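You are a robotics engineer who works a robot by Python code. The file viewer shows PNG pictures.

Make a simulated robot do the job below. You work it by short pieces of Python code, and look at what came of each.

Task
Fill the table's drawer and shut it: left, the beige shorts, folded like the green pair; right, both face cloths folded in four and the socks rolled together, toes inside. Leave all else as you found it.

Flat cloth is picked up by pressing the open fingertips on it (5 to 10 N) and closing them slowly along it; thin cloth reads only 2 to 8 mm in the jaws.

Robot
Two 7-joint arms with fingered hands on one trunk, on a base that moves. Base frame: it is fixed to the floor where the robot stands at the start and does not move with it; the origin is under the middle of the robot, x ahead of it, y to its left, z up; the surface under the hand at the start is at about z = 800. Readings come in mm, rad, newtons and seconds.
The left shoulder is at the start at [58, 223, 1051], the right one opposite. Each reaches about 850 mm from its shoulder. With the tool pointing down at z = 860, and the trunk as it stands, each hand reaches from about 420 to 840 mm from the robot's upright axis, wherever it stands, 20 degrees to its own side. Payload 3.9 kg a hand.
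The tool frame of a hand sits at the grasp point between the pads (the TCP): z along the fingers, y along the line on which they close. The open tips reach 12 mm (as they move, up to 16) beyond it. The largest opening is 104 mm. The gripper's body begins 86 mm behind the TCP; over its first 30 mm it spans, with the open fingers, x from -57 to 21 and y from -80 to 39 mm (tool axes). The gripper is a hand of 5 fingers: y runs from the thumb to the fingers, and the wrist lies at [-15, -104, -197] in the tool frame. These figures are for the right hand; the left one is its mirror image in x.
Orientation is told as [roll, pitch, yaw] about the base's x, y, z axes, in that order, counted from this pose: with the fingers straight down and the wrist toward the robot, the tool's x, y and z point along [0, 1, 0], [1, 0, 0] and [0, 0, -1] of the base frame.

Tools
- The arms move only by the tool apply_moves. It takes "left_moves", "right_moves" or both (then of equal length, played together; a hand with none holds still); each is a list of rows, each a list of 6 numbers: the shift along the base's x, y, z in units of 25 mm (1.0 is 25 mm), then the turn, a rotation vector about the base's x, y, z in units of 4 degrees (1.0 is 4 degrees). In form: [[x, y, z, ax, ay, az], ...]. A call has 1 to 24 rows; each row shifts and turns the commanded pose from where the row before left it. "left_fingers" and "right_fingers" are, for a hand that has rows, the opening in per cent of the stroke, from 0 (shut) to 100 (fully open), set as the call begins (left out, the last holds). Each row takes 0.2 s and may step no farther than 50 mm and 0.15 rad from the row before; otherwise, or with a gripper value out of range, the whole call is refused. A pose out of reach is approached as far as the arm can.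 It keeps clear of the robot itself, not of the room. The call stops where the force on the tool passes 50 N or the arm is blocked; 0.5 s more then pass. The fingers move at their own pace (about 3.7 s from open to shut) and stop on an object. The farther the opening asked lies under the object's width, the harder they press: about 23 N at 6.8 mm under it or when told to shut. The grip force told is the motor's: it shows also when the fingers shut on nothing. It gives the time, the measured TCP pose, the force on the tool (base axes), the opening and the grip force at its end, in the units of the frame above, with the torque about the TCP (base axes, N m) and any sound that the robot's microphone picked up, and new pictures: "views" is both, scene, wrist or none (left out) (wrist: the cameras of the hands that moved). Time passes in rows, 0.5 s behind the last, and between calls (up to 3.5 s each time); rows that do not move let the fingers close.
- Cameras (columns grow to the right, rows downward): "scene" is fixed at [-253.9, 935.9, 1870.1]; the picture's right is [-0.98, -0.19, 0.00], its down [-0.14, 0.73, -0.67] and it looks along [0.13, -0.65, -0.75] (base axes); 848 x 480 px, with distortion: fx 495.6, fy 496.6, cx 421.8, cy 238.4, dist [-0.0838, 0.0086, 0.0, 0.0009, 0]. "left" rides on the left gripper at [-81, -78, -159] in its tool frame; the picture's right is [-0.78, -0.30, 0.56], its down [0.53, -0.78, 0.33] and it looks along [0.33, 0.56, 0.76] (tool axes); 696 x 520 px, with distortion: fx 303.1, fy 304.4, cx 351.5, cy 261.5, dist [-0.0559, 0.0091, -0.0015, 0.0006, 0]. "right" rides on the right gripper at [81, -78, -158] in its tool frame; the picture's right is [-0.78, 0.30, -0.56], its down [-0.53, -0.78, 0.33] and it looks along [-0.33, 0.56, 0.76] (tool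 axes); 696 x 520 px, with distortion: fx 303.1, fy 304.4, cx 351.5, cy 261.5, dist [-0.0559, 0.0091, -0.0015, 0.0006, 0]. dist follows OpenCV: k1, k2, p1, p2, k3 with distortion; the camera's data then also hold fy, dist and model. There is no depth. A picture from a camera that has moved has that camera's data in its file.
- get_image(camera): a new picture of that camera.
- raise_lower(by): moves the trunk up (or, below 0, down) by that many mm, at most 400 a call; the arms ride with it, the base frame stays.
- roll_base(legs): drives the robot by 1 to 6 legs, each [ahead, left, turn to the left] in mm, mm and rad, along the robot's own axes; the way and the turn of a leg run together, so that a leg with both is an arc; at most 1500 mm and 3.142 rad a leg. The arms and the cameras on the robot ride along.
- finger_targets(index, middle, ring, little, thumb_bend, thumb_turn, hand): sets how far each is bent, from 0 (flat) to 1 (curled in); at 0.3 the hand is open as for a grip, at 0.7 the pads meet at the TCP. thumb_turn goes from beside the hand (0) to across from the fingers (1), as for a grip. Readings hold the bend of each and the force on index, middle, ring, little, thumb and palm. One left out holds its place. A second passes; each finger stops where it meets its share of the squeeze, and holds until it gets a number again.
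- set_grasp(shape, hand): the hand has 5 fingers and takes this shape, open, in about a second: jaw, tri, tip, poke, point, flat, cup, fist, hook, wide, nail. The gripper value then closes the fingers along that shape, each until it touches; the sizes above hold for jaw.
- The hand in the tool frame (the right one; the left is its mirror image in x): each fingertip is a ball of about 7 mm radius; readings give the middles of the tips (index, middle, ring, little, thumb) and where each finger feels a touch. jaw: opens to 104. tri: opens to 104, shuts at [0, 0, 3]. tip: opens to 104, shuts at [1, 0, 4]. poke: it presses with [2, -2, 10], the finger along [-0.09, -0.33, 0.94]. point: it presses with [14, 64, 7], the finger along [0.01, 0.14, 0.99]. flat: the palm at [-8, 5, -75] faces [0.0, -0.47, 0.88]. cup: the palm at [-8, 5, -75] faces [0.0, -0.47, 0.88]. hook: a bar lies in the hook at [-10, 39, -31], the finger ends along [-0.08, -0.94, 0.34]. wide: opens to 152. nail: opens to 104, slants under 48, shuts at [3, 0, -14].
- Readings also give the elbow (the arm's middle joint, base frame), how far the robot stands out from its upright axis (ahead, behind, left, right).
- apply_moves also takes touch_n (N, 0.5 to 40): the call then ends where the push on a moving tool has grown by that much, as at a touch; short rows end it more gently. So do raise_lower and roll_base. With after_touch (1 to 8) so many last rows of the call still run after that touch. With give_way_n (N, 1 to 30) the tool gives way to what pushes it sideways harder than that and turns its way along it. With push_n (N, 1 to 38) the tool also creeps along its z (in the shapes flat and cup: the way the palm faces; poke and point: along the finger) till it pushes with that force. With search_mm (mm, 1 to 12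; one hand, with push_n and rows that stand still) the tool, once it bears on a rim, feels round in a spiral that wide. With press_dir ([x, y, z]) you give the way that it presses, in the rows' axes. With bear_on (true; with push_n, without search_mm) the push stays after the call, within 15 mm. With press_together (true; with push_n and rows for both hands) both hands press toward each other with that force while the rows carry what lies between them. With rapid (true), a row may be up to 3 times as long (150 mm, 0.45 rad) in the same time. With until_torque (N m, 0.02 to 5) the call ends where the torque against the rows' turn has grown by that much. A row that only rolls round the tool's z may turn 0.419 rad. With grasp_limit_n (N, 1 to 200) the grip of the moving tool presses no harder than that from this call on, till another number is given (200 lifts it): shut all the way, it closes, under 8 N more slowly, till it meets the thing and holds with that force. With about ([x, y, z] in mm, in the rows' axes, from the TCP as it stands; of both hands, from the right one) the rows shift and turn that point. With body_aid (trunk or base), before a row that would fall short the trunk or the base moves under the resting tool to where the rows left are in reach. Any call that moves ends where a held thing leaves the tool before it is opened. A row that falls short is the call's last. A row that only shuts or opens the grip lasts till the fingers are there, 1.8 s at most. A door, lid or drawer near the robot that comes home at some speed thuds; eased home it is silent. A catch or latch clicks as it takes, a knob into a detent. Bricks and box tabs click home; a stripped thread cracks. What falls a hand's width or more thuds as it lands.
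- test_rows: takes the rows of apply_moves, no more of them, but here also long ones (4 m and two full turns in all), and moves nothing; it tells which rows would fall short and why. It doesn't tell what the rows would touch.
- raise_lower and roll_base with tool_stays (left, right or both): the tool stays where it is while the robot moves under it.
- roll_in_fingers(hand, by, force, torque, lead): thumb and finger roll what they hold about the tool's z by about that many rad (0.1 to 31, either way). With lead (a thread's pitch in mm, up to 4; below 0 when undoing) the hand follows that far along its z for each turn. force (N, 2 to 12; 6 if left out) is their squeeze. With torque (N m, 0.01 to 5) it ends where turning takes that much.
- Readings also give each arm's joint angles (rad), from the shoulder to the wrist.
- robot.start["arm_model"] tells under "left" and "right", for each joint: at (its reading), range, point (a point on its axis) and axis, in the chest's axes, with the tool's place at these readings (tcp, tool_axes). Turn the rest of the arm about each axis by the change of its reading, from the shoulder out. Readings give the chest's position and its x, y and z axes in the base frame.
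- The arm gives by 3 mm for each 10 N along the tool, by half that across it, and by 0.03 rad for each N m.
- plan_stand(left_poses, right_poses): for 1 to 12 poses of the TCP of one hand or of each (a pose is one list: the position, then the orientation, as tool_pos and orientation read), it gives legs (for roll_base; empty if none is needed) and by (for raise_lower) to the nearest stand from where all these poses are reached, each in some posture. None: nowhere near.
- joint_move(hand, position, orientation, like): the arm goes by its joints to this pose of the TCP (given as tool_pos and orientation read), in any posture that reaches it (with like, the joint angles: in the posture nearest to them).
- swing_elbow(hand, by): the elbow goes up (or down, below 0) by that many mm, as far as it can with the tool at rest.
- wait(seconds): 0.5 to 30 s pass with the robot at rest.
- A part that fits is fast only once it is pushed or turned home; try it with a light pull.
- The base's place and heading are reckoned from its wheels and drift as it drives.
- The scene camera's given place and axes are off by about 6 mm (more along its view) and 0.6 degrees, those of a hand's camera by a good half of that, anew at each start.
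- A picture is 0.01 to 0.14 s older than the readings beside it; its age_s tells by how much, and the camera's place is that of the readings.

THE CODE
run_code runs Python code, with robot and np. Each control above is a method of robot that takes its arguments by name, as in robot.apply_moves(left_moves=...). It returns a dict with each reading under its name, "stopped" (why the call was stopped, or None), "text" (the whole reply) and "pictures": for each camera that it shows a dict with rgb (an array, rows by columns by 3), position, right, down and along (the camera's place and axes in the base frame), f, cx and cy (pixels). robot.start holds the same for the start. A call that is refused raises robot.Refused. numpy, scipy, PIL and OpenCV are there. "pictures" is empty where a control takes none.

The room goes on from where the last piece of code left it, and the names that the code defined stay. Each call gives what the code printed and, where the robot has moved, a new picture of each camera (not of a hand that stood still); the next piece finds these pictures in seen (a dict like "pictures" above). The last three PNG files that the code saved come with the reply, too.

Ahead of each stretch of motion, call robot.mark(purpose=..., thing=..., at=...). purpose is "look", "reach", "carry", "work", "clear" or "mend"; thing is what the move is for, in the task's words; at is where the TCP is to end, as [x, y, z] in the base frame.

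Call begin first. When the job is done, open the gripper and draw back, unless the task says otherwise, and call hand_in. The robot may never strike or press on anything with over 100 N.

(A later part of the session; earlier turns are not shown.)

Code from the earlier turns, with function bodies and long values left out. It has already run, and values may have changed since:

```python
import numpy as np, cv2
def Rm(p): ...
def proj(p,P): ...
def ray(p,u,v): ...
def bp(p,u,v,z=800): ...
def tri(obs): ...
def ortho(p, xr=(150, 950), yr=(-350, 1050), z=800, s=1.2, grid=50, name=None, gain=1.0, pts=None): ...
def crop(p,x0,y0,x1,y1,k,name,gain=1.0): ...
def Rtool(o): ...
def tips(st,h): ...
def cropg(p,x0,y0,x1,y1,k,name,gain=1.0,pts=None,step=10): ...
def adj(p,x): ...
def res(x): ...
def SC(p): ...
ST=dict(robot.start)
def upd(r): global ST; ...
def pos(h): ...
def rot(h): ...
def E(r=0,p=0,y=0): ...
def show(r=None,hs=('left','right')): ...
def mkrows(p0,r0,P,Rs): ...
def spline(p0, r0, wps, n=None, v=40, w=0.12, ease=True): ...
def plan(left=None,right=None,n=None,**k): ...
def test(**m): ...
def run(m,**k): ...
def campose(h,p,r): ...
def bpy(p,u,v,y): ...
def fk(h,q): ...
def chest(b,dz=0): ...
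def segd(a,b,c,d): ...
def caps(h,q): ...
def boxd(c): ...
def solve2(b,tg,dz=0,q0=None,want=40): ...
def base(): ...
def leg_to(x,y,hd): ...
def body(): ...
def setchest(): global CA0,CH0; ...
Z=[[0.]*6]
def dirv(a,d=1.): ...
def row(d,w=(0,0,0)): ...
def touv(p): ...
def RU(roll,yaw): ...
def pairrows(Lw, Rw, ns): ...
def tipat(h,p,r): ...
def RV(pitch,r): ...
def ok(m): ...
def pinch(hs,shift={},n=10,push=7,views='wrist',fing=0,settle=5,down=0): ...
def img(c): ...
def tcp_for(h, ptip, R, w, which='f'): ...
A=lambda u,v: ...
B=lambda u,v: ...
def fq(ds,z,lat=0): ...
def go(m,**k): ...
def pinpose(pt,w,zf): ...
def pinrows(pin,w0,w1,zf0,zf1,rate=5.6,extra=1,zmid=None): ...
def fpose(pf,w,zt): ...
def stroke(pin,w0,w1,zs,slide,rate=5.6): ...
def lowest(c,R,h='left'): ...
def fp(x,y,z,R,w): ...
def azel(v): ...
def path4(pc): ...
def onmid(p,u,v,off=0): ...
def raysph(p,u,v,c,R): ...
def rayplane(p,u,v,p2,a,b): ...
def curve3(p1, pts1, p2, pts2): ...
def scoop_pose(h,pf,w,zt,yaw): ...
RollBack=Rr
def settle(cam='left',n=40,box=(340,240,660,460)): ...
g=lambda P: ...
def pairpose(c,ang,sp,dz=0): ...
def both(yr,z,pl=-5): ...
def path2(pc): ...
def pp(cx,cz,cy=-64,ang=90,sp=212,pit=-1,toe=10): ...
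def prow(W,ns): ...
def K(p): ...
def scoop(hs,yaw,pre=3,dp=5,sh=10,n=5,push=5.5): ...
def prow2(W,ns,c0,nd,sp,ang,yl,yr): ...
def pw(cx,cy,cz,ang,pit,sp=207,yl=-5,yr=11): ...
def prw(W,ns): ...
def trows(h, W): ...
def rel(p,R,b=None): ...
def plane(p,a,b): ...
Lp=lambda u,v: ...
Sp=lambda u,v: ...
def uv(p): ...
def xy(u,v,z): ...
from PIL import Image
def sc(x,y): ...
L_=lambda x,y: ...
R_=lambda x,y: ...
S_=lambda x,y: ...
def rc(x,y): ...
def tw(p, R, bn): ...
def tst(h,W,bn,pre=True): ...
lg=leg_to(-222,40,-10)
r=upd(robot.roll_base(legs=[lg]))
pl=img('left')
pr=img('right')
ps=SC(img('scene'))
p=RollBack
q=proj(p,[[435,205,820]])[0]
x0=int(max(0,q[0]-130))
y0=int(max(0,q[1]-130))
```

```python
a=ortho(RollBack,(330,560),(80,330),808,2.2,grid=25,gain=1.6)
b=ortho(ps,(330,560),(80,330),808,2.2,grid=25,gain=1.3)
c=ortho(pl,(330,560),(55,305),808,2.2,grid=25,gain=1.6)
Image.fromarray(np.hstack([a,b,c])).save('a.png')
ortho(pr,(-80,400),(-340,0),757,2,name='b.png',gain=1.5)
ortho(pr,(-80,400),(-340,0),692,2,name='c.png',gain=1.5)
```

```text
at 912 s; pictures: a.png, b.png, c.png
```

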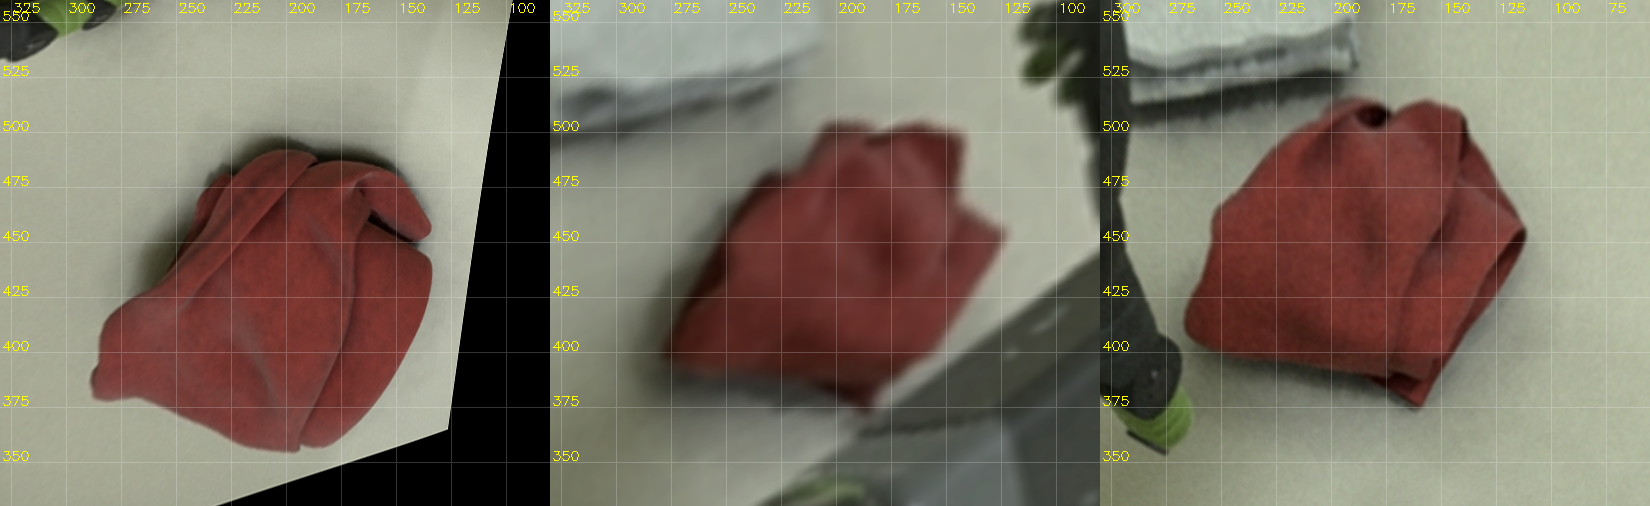

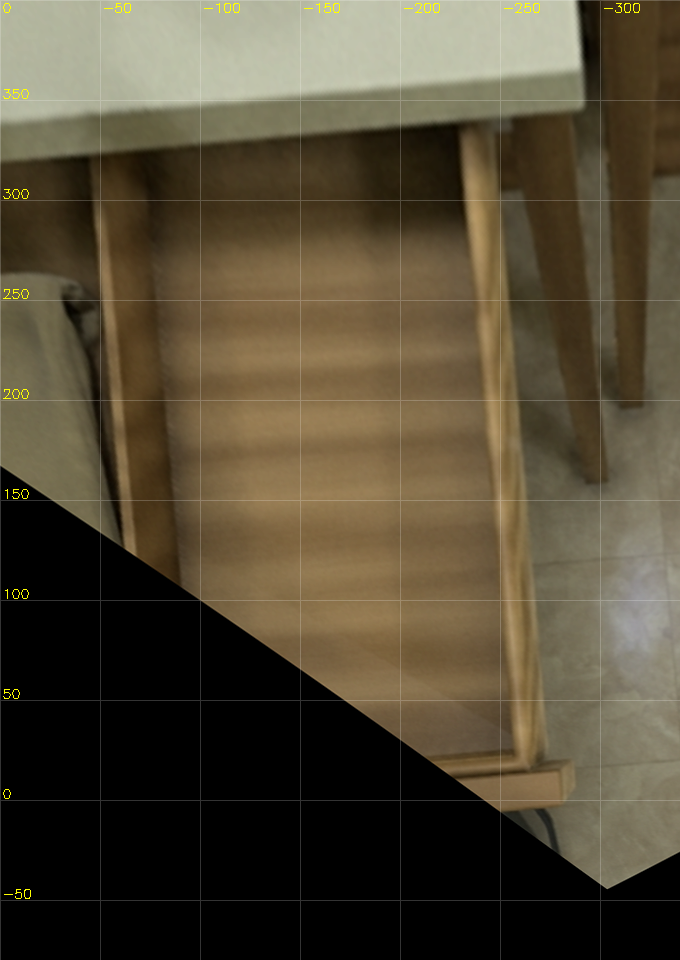

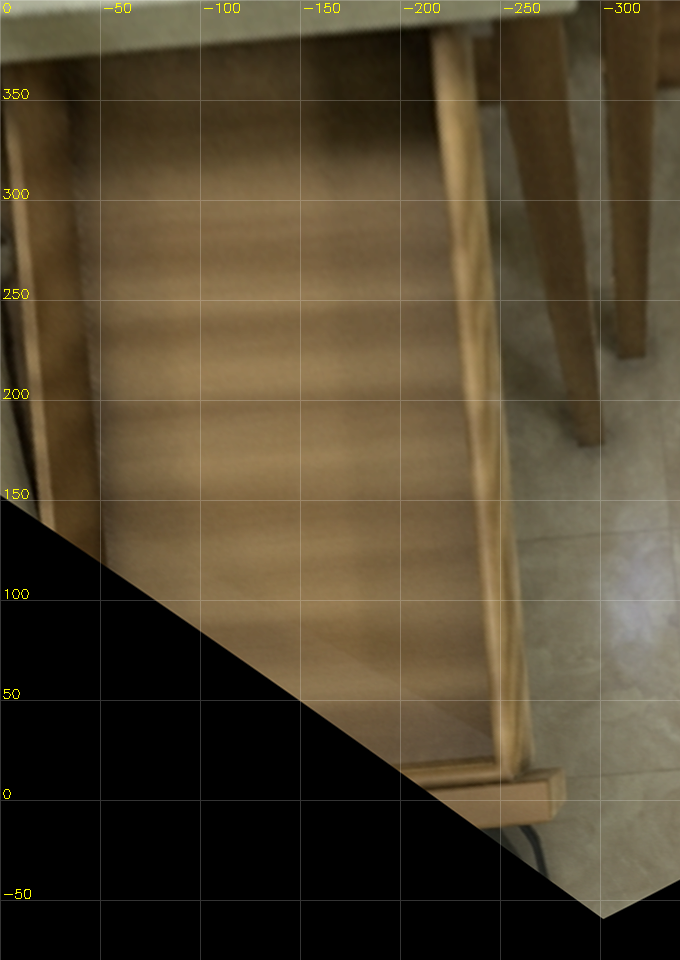

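```python
U=dirv(4.8,1);V=dirv(94.8,1)
print('table edge',uv(bp(pr,270,233,772)),uv(bp(pr,150,125,772)),uv(bp(pl,640,265,772)),uv(bp(pl,452,515,772)))
robot.mark(purpose='reach',thing='socks',at=[439.,180.,812.])
r=upd(robot.set_grasp(shape='wide',hand='left'));print(ST['left_fingertips'],ST['left_width'])
Rg=E(0,5,-24)
r=go(pairrows([([425,184,905],E(0,1,-24)),([439,180,862],Rg)],None,[4,3]),left_fingers=95,views='both');show(r,['left']);print(ST['left_fingertips'])
pl=img('left')
M=Rtool(Rg.as_euler('xyz'));T=[pos('left')+M@np.array(t) for t in ST['left_fingertips']];print(np.round(T))
ortho(pl,(330,560),(55,305),810,3.2,grid=25,gain=1.6,name='a.png',pts=T)
```

```text
table edge [ 305.  -299.8  772. ] [307.1 -78.4 772. ] [296.9 -11.  772. ] [297.6 271.6 772. ]
[[-6.1, 82.1, -14.6], [11.7, 81.9, -11.6], [26.9, 78.6, -14.0], [45.6, 75.2, -34.4], [0.8, -83.4, -13.0]] 149.2
left pos [439.4, 180.5, 861.3] ori [ -0.1   5.3 -23.9] F [0.5, 0.9, 0.5] w 144.1 g 0.0 ff [0.1, 0.0, 0.0, 0.1, 0.0, 0.1] elb [138.0, 420.0, 1131.0]
[[-5.7, 79.2, -10.4], [10.6, 80.3, -10.3], [27.0, 79.9, -12.9], [45.6, 75.2, -34.4], [-0.3, -79.8, -10.5]]
[[510. 143. 865.]
 [518. 157. 865.]
 [524. 172. 867.]
 [529. 190. 889.]
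 [367. 212. 879.]]
at 916 s; pictures: scene, left, a.png
```

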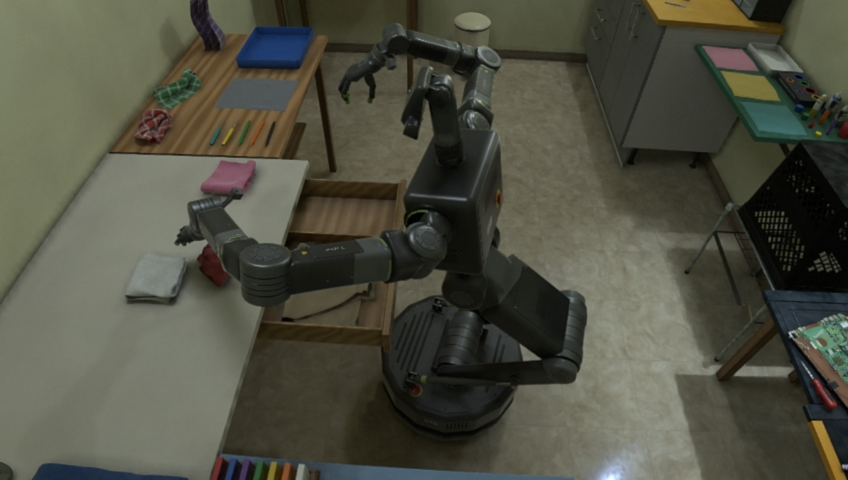

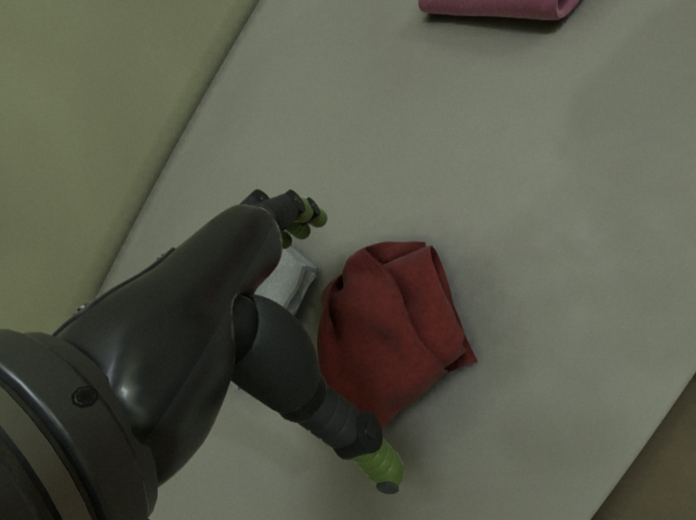

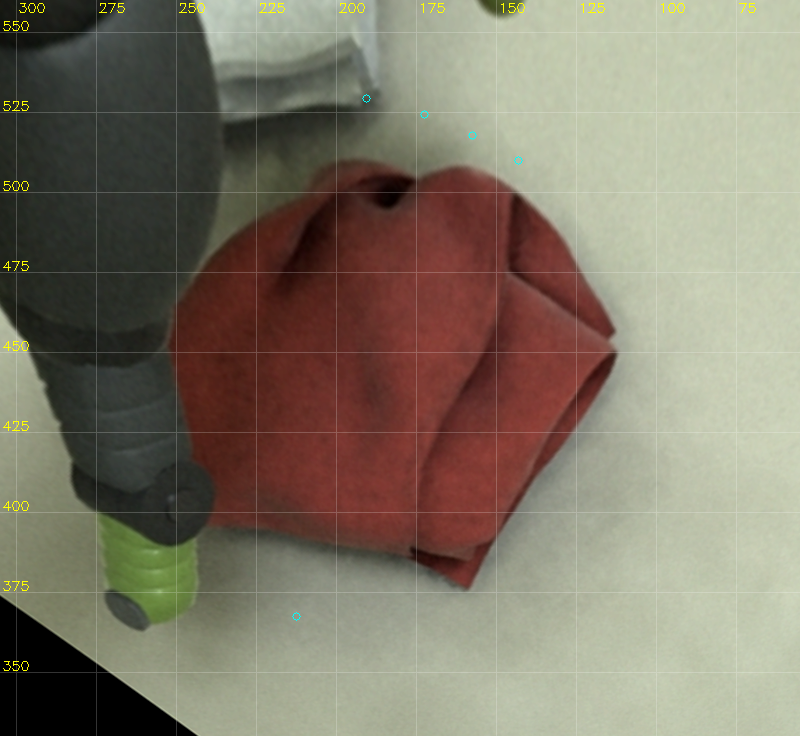

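```python
p=np.array([439,180,808.5])+dirv(-24,3)
r=go(pairrows([(p+[0,0,12],Rg),(p,Rg)],None,[4,3]),views='wrist');show(r,['left'])
pA=r['pictures']['left'];crop(pA,150,120,600,520,2.2,'a.png',1.7)
rows=[row((0,0,d)) for d in (2.5,2.4,2,1.6,1.2,0.9,0.6,0.3)]+Z*7
r=upd(robot.apply_moves(left_moves=rows,left_fingers=36,grasp_limit_n=9,views='wrist'));show(r,['left']);print(ST['left_fingertips'])
pB=img('left');crop(pB,150,120,600,520,2.2,'b.png',1.7)
```

```text
left pos [441.1, 179.2, 808.2] ori [  0.2   5.  -23.9] F [0.2, 0.8, 0.5] w 144.1 g 0.1 ff [0.1, 0.0, 0.0, 0.0, 0.0, 0.0] elb [147.0, 415.0, 1111.0]
left pos [441.4, 179.3, 820.2] ori [  0.2   4.9 -23.9] F [0.7, 0.9, 0.8] w 27.4 g 0.3 ff [0.0, 0.0, 0.0, 0.1, 0.1, 0.0] elb [145.0, 416.0, 1115.0]
[[-5.9, 17.7, 4.8], [11.3, 18.6, 4.5], [27.9, 12.7, 0.5], [43.2, 14.2, -11.6], [-0.4, -29.0, 3.4]]
at 921 s; pictures: scene, left, a.png, b.png
```

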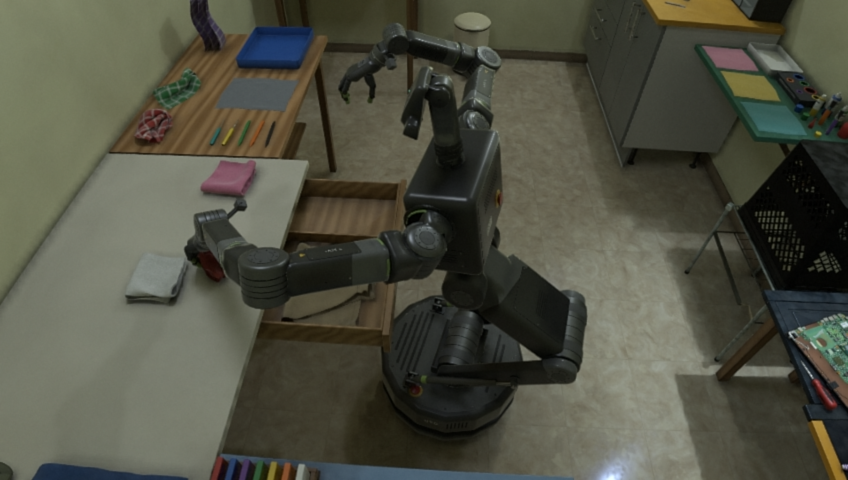

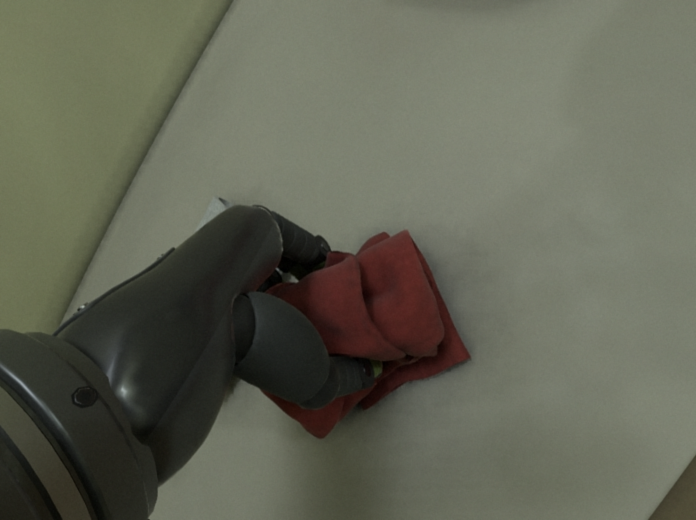

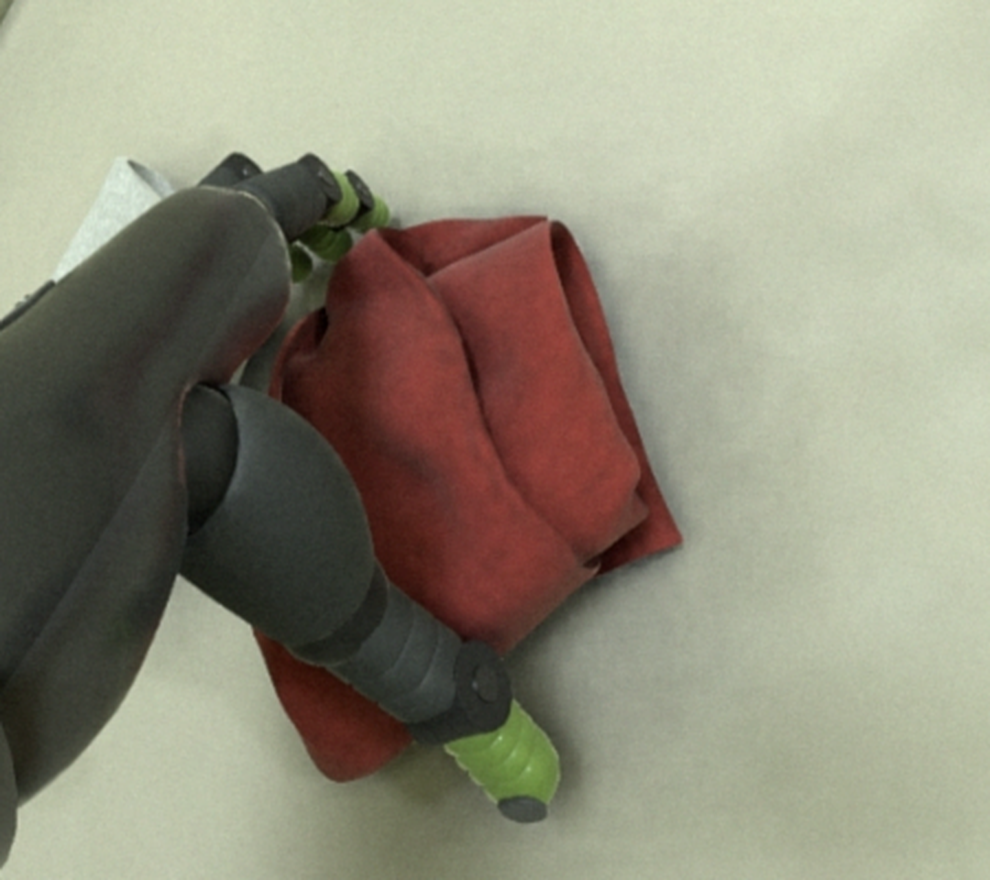

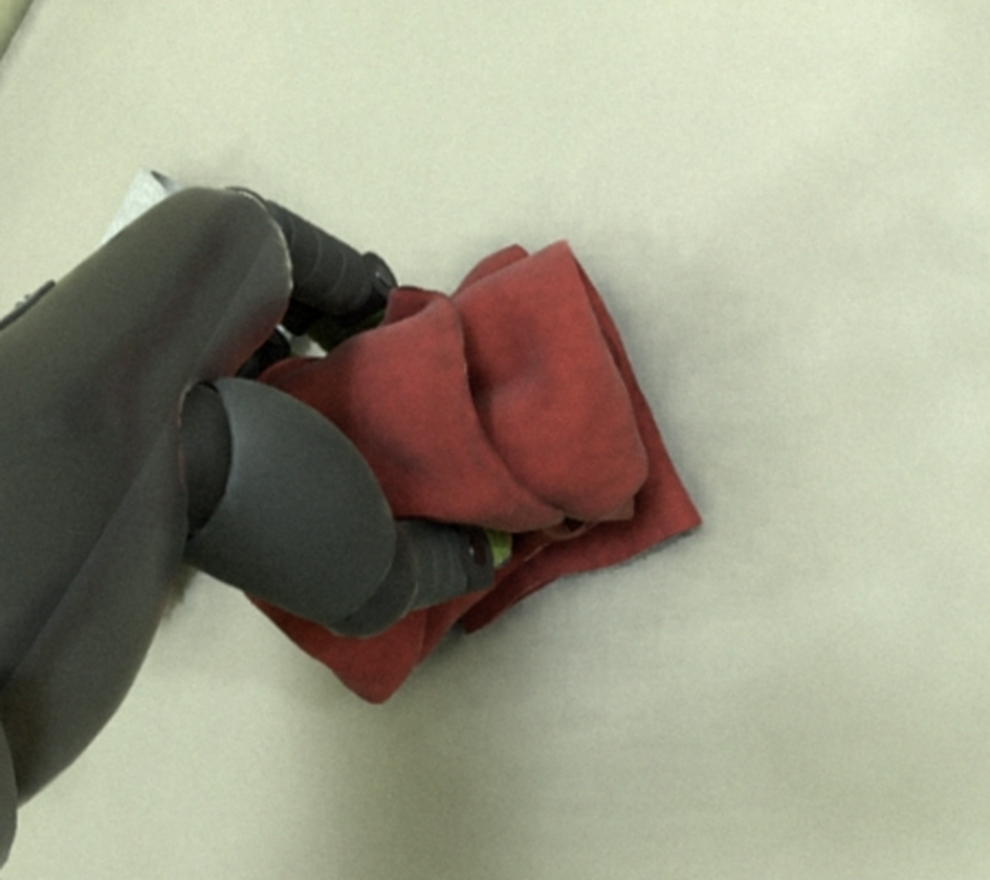

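```python
r=upd(robot.apply_moves(left_moves=Z*6,left_fingers=0,grasp_limit_n=8));show(r,['left']);print(ST['left_fingertips'])
robot.mark(purpose='carry',thing='socks',at=[float(x) for x in xy(72,-165,715)])
p=pos('left')
r=go(pairrows([(p+[-3,-2,25],Rg),(p+[-25,-25,95],E(0,3,-28))],None,[3,4]),views='both');show(r,['left'])
pl=img('left');pr=img('right');ps=SC(img('scene'))
crop(pl,150,120,600,520,2.2,'a.png',1.7)
q=proj(ps,[pos('left')])[0];crop(ps,int(q[0])-60,int(q[1])-50,int(q[0])+60,int(q[1])+70,8,'b.png',1.5)
crop(pr,0,0,348,260,2.5,'c.png',1.5)
```

```text
left pos [441.3, 179.2, 820.6] ori [  0.1   4.9 -23.9] F [0.7, 0.4, 1.8] w 11.1 g 7.8 ff [0.1, 0.0, 0.1, 0.1, 0.0, 0.0] elb [145.0, 416.0, 1115.0]
[[-6.0, 8.5, 3.4], [11.1, 10.2, 4.3], [28.4, 5.4, 1.2], [42.1, 4.7, -11.5], [0.2, -21.1, 2.9]]
left pos [416.0, 153.3, 915.6] ori [  0.1   3.1 -28.3] F [0.3, 0.7, 0.3] w 10.6 g 7.8 ff [0.0, 0.0, 0.1, 0.1, 0.0, 0.0] elb [125.0, 424.0, 1156.0]
at 926 s; pictures: scene, left, a.png, b.png, c.png
```

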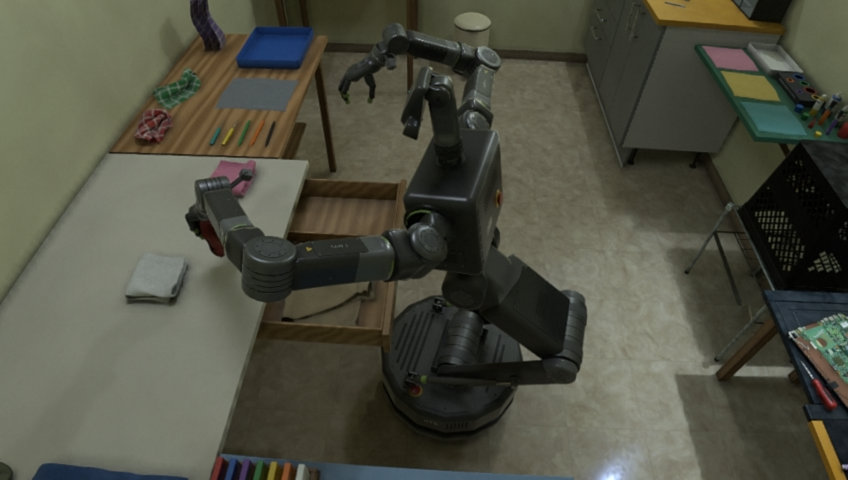

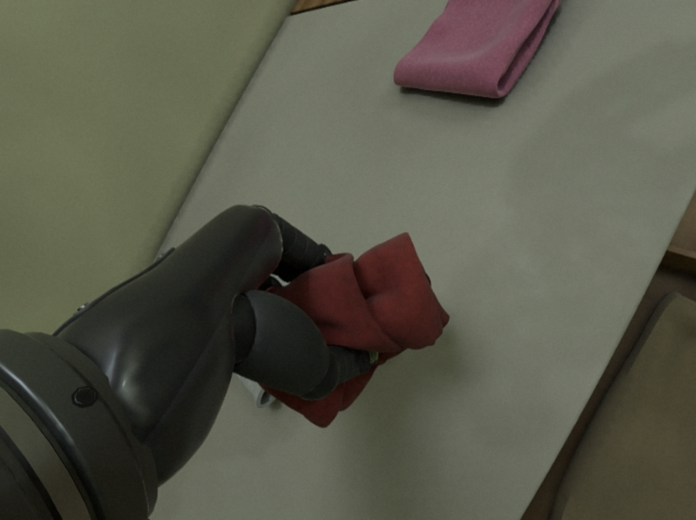

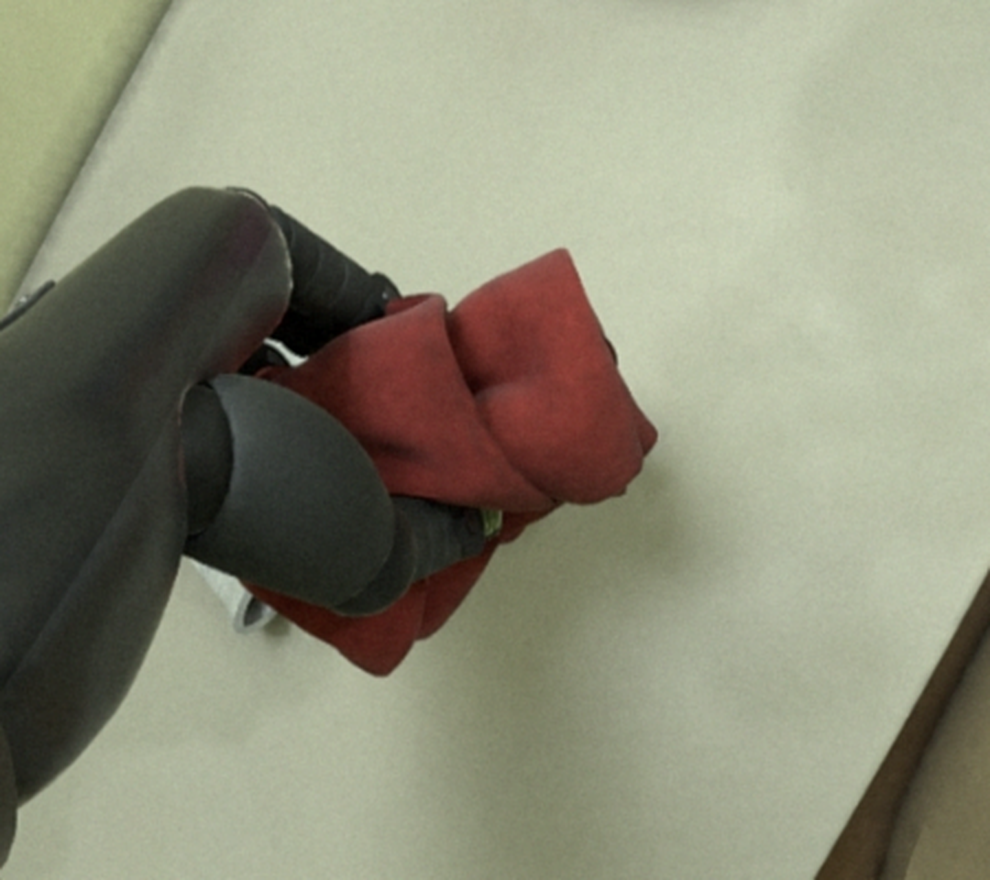

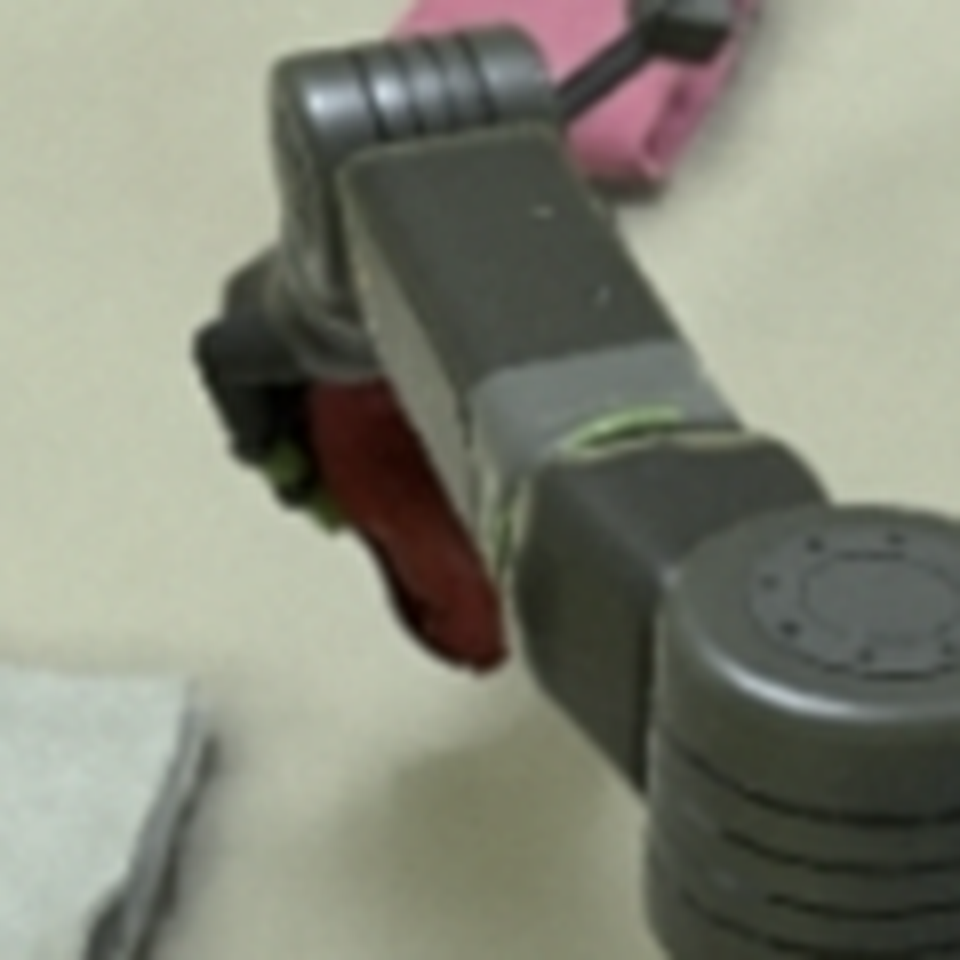

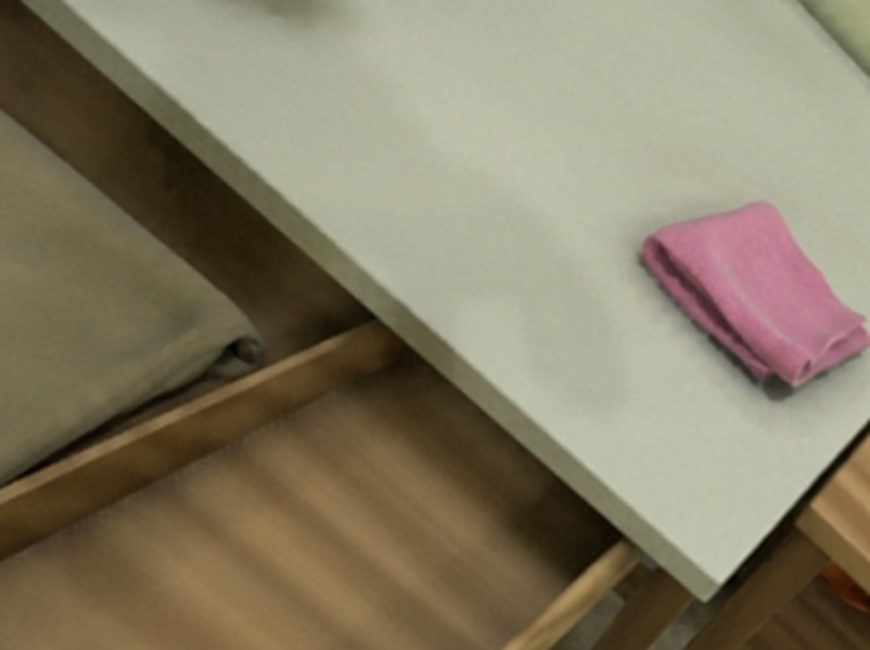

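```python
Rp=E(0,3,-85)
W=[([270,30,912],E(0,3,-52)),(xy(110,-100,860),E(0,3,-78)),(xy(72,-122,795),Rp)]
r=go(pairrows(W,None,[6,6,4]),views='both');show(r,['left'])
pl=img('left');pr=img('right');ps=SC(img('scene'))
crop(pl,100,60,696,520,1.7,'a.png',1.7)
crop(pr,0,60,348,460,2.4,'b.png',1.7)
ortho(pl,(-80,340),(-300,0),700,2.2,name='c.png',gain=1.6)
```

```text
left pos [82.1, -115.1, 794.8] ori [ -0.4   3.  -84.8] F [0.4, 0.7, 0.3] w 3.9 g 8.1 ff [0.1, 0.1, 0.0, 0.0, 0.1, 0.1] elb [187.0, 234.0, 1135.0]
at 930 s; pictures: scene, left, a.png, b.png, c.png
```

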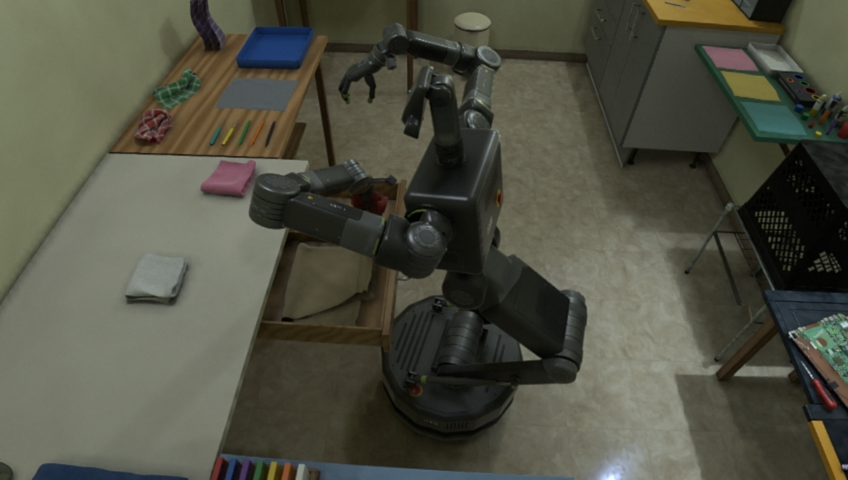

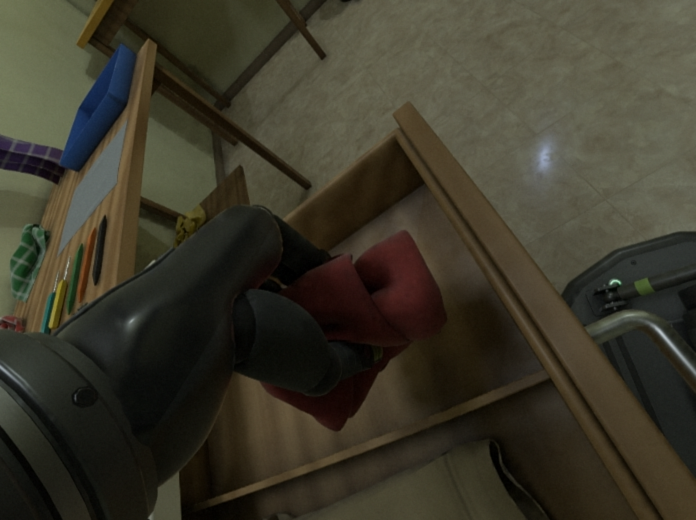

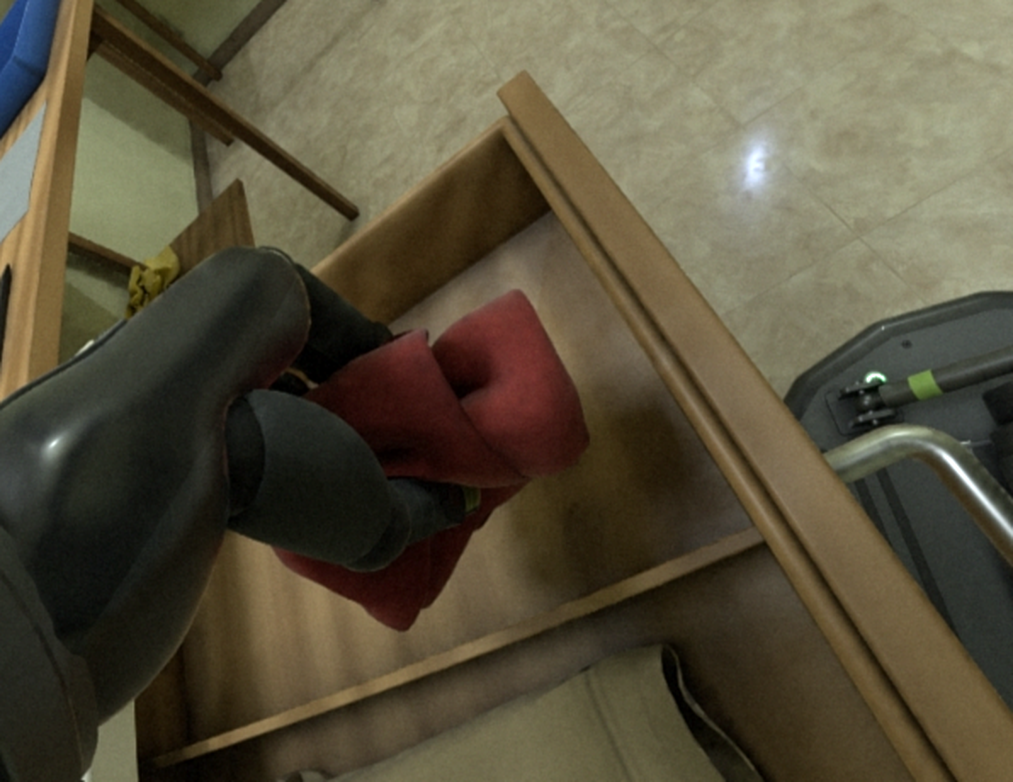

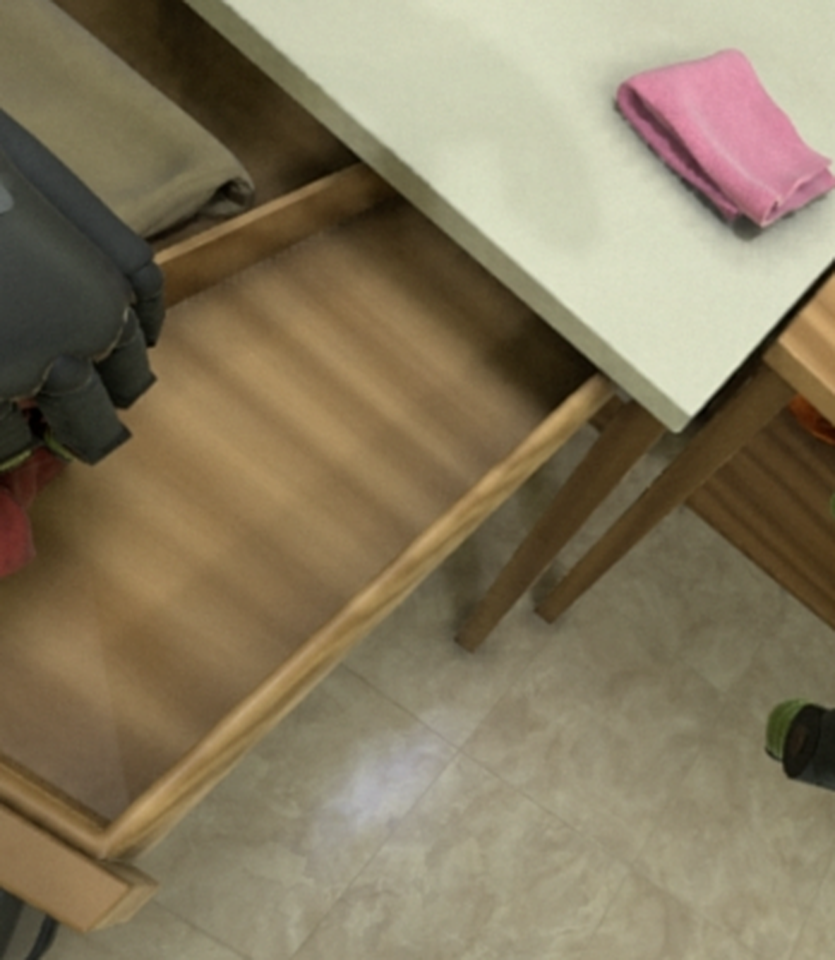

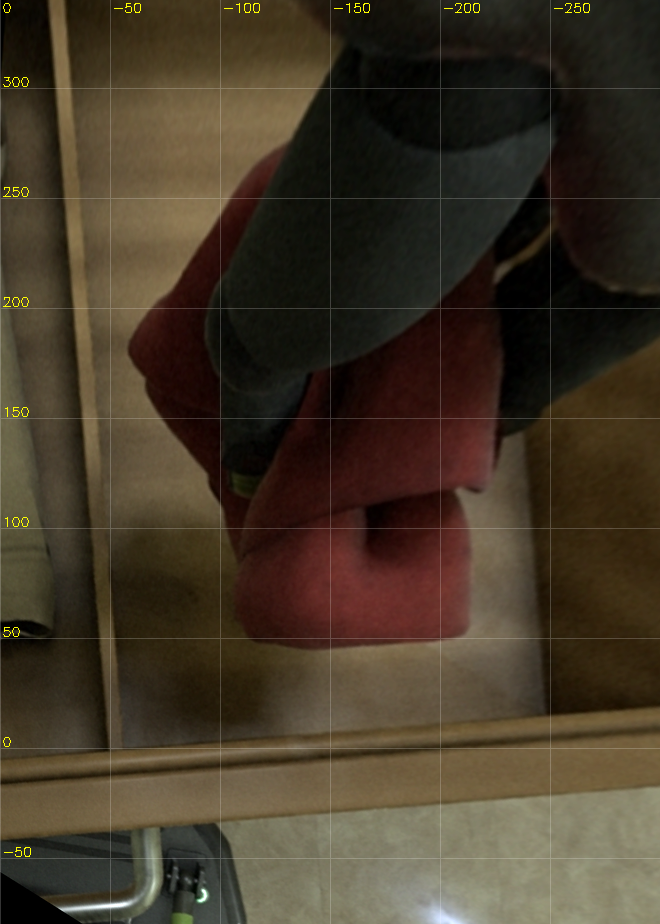

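```python
W=[(xy(72,-122,758),Rp),(xy(72,-146,727),Rp),(xy(72,-163,713),Rp)]
r=go(pairrows(W,None,[3,4,4]),views='wrist');show(r,['left'])
crop(r['pictures']['left'],100,60,696,520,1.6,'a.png',1.7)
robot.mark(purpose='clear',thing='socks',at=[float(x) for x in xy(85,-150,830)])
r=upd(robot.apply_moves(left_moves=Z*14,left_fingers=80,grasp_limit_n=200,views='wrist'));show(r,['left']);print(ST['left_fingertips'])
crop(r['pictures']['left'],100,60,696,520,1.6,'b.png',1.7)
```

```text
left pos [85.5, -155.6, 714.3] ori [  0.    3.1 -85.2] F [0.3, 1.6, 2.5] w 3.9 g 7.8 ff [0.0, 0.0, 0.0, 0.0, 0.1, 0.0] elb [196.0, 194.0, 1049.0]
left pos [85.5, -155.8, 713.4] ori [  0.1   3.  -85.2] F [0.6, 1.1, 0.7] w 121.0 g 0.0 ff [0.0, 0.0, 0.0, 0.0, 0.0, 0.0] elb [196.0, 194.0, 1048.0]
[[-5.7, 67.4, -2.6], [11.1, 66.8, -1.5], [26.9, 68.1, -4.8], [42.6, 64.7, -25.4], [-0.7, -67.5, -3.2]]
at 937 s; pictures: scene, left, a.png, b.png
```

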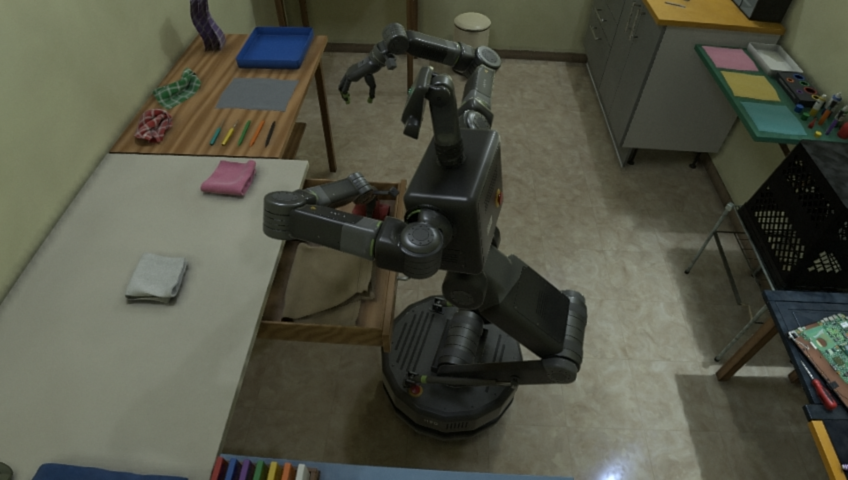

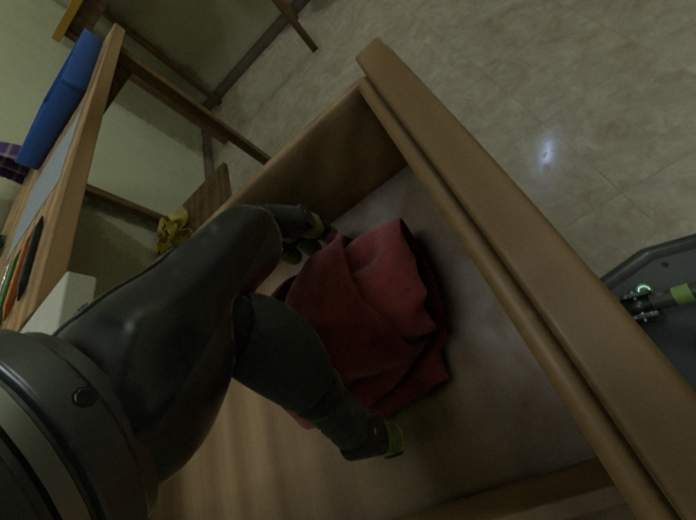

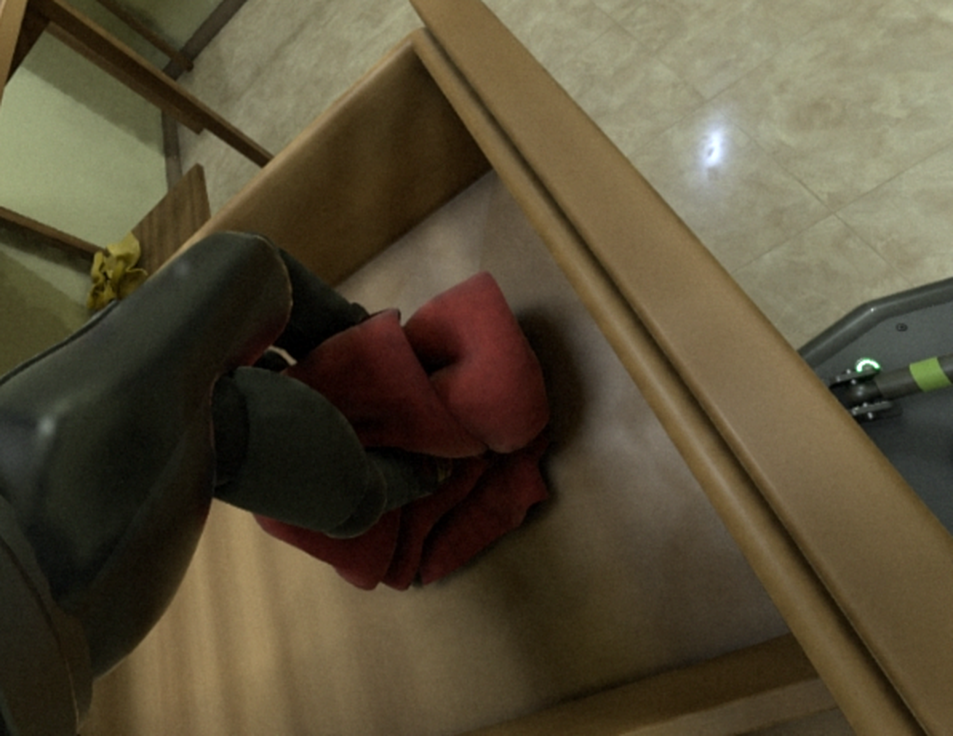

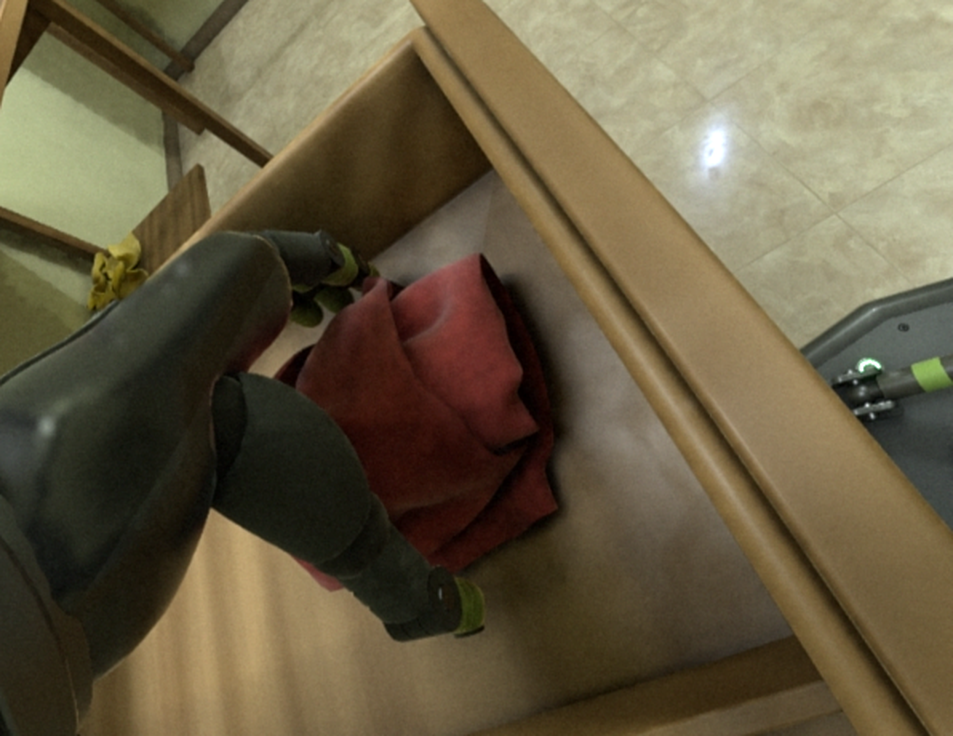

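```python
p=pos('left')
W=[(p+[0,0,25],Rp),(p+[5,0,70],Rp),(xy(130,-120,880),E(0,0,-70))]
r=go(pairrows(W,None,[3,3,5]),views='both');show(r,['left'])
pl=img('left');pr=img('right');ps=SC(img('scene'))
crop(pl,250,150,620,520,2.6,'a.png',1.8)
crop(pr,0,200,200,430,4,'b.png',1.7)
ortho(pl,(-40,200),(-290,-30),715,3.5,grid=25,name='c.png',gain=1.8)
```

```text
left pos [139.5, -109.3, 879.4] ori [ -0.1   0.1 -70.1] F [0.1, 1.1, 0.6] w 121.0 g 0.2 ff [0.1, 0.1, 0.0, 0.0, 0.0, 0.0] elb [178.0, 282.0, 1157.0]
at 940 s; pictures: scene, left, a.png, b.png, c.png
```

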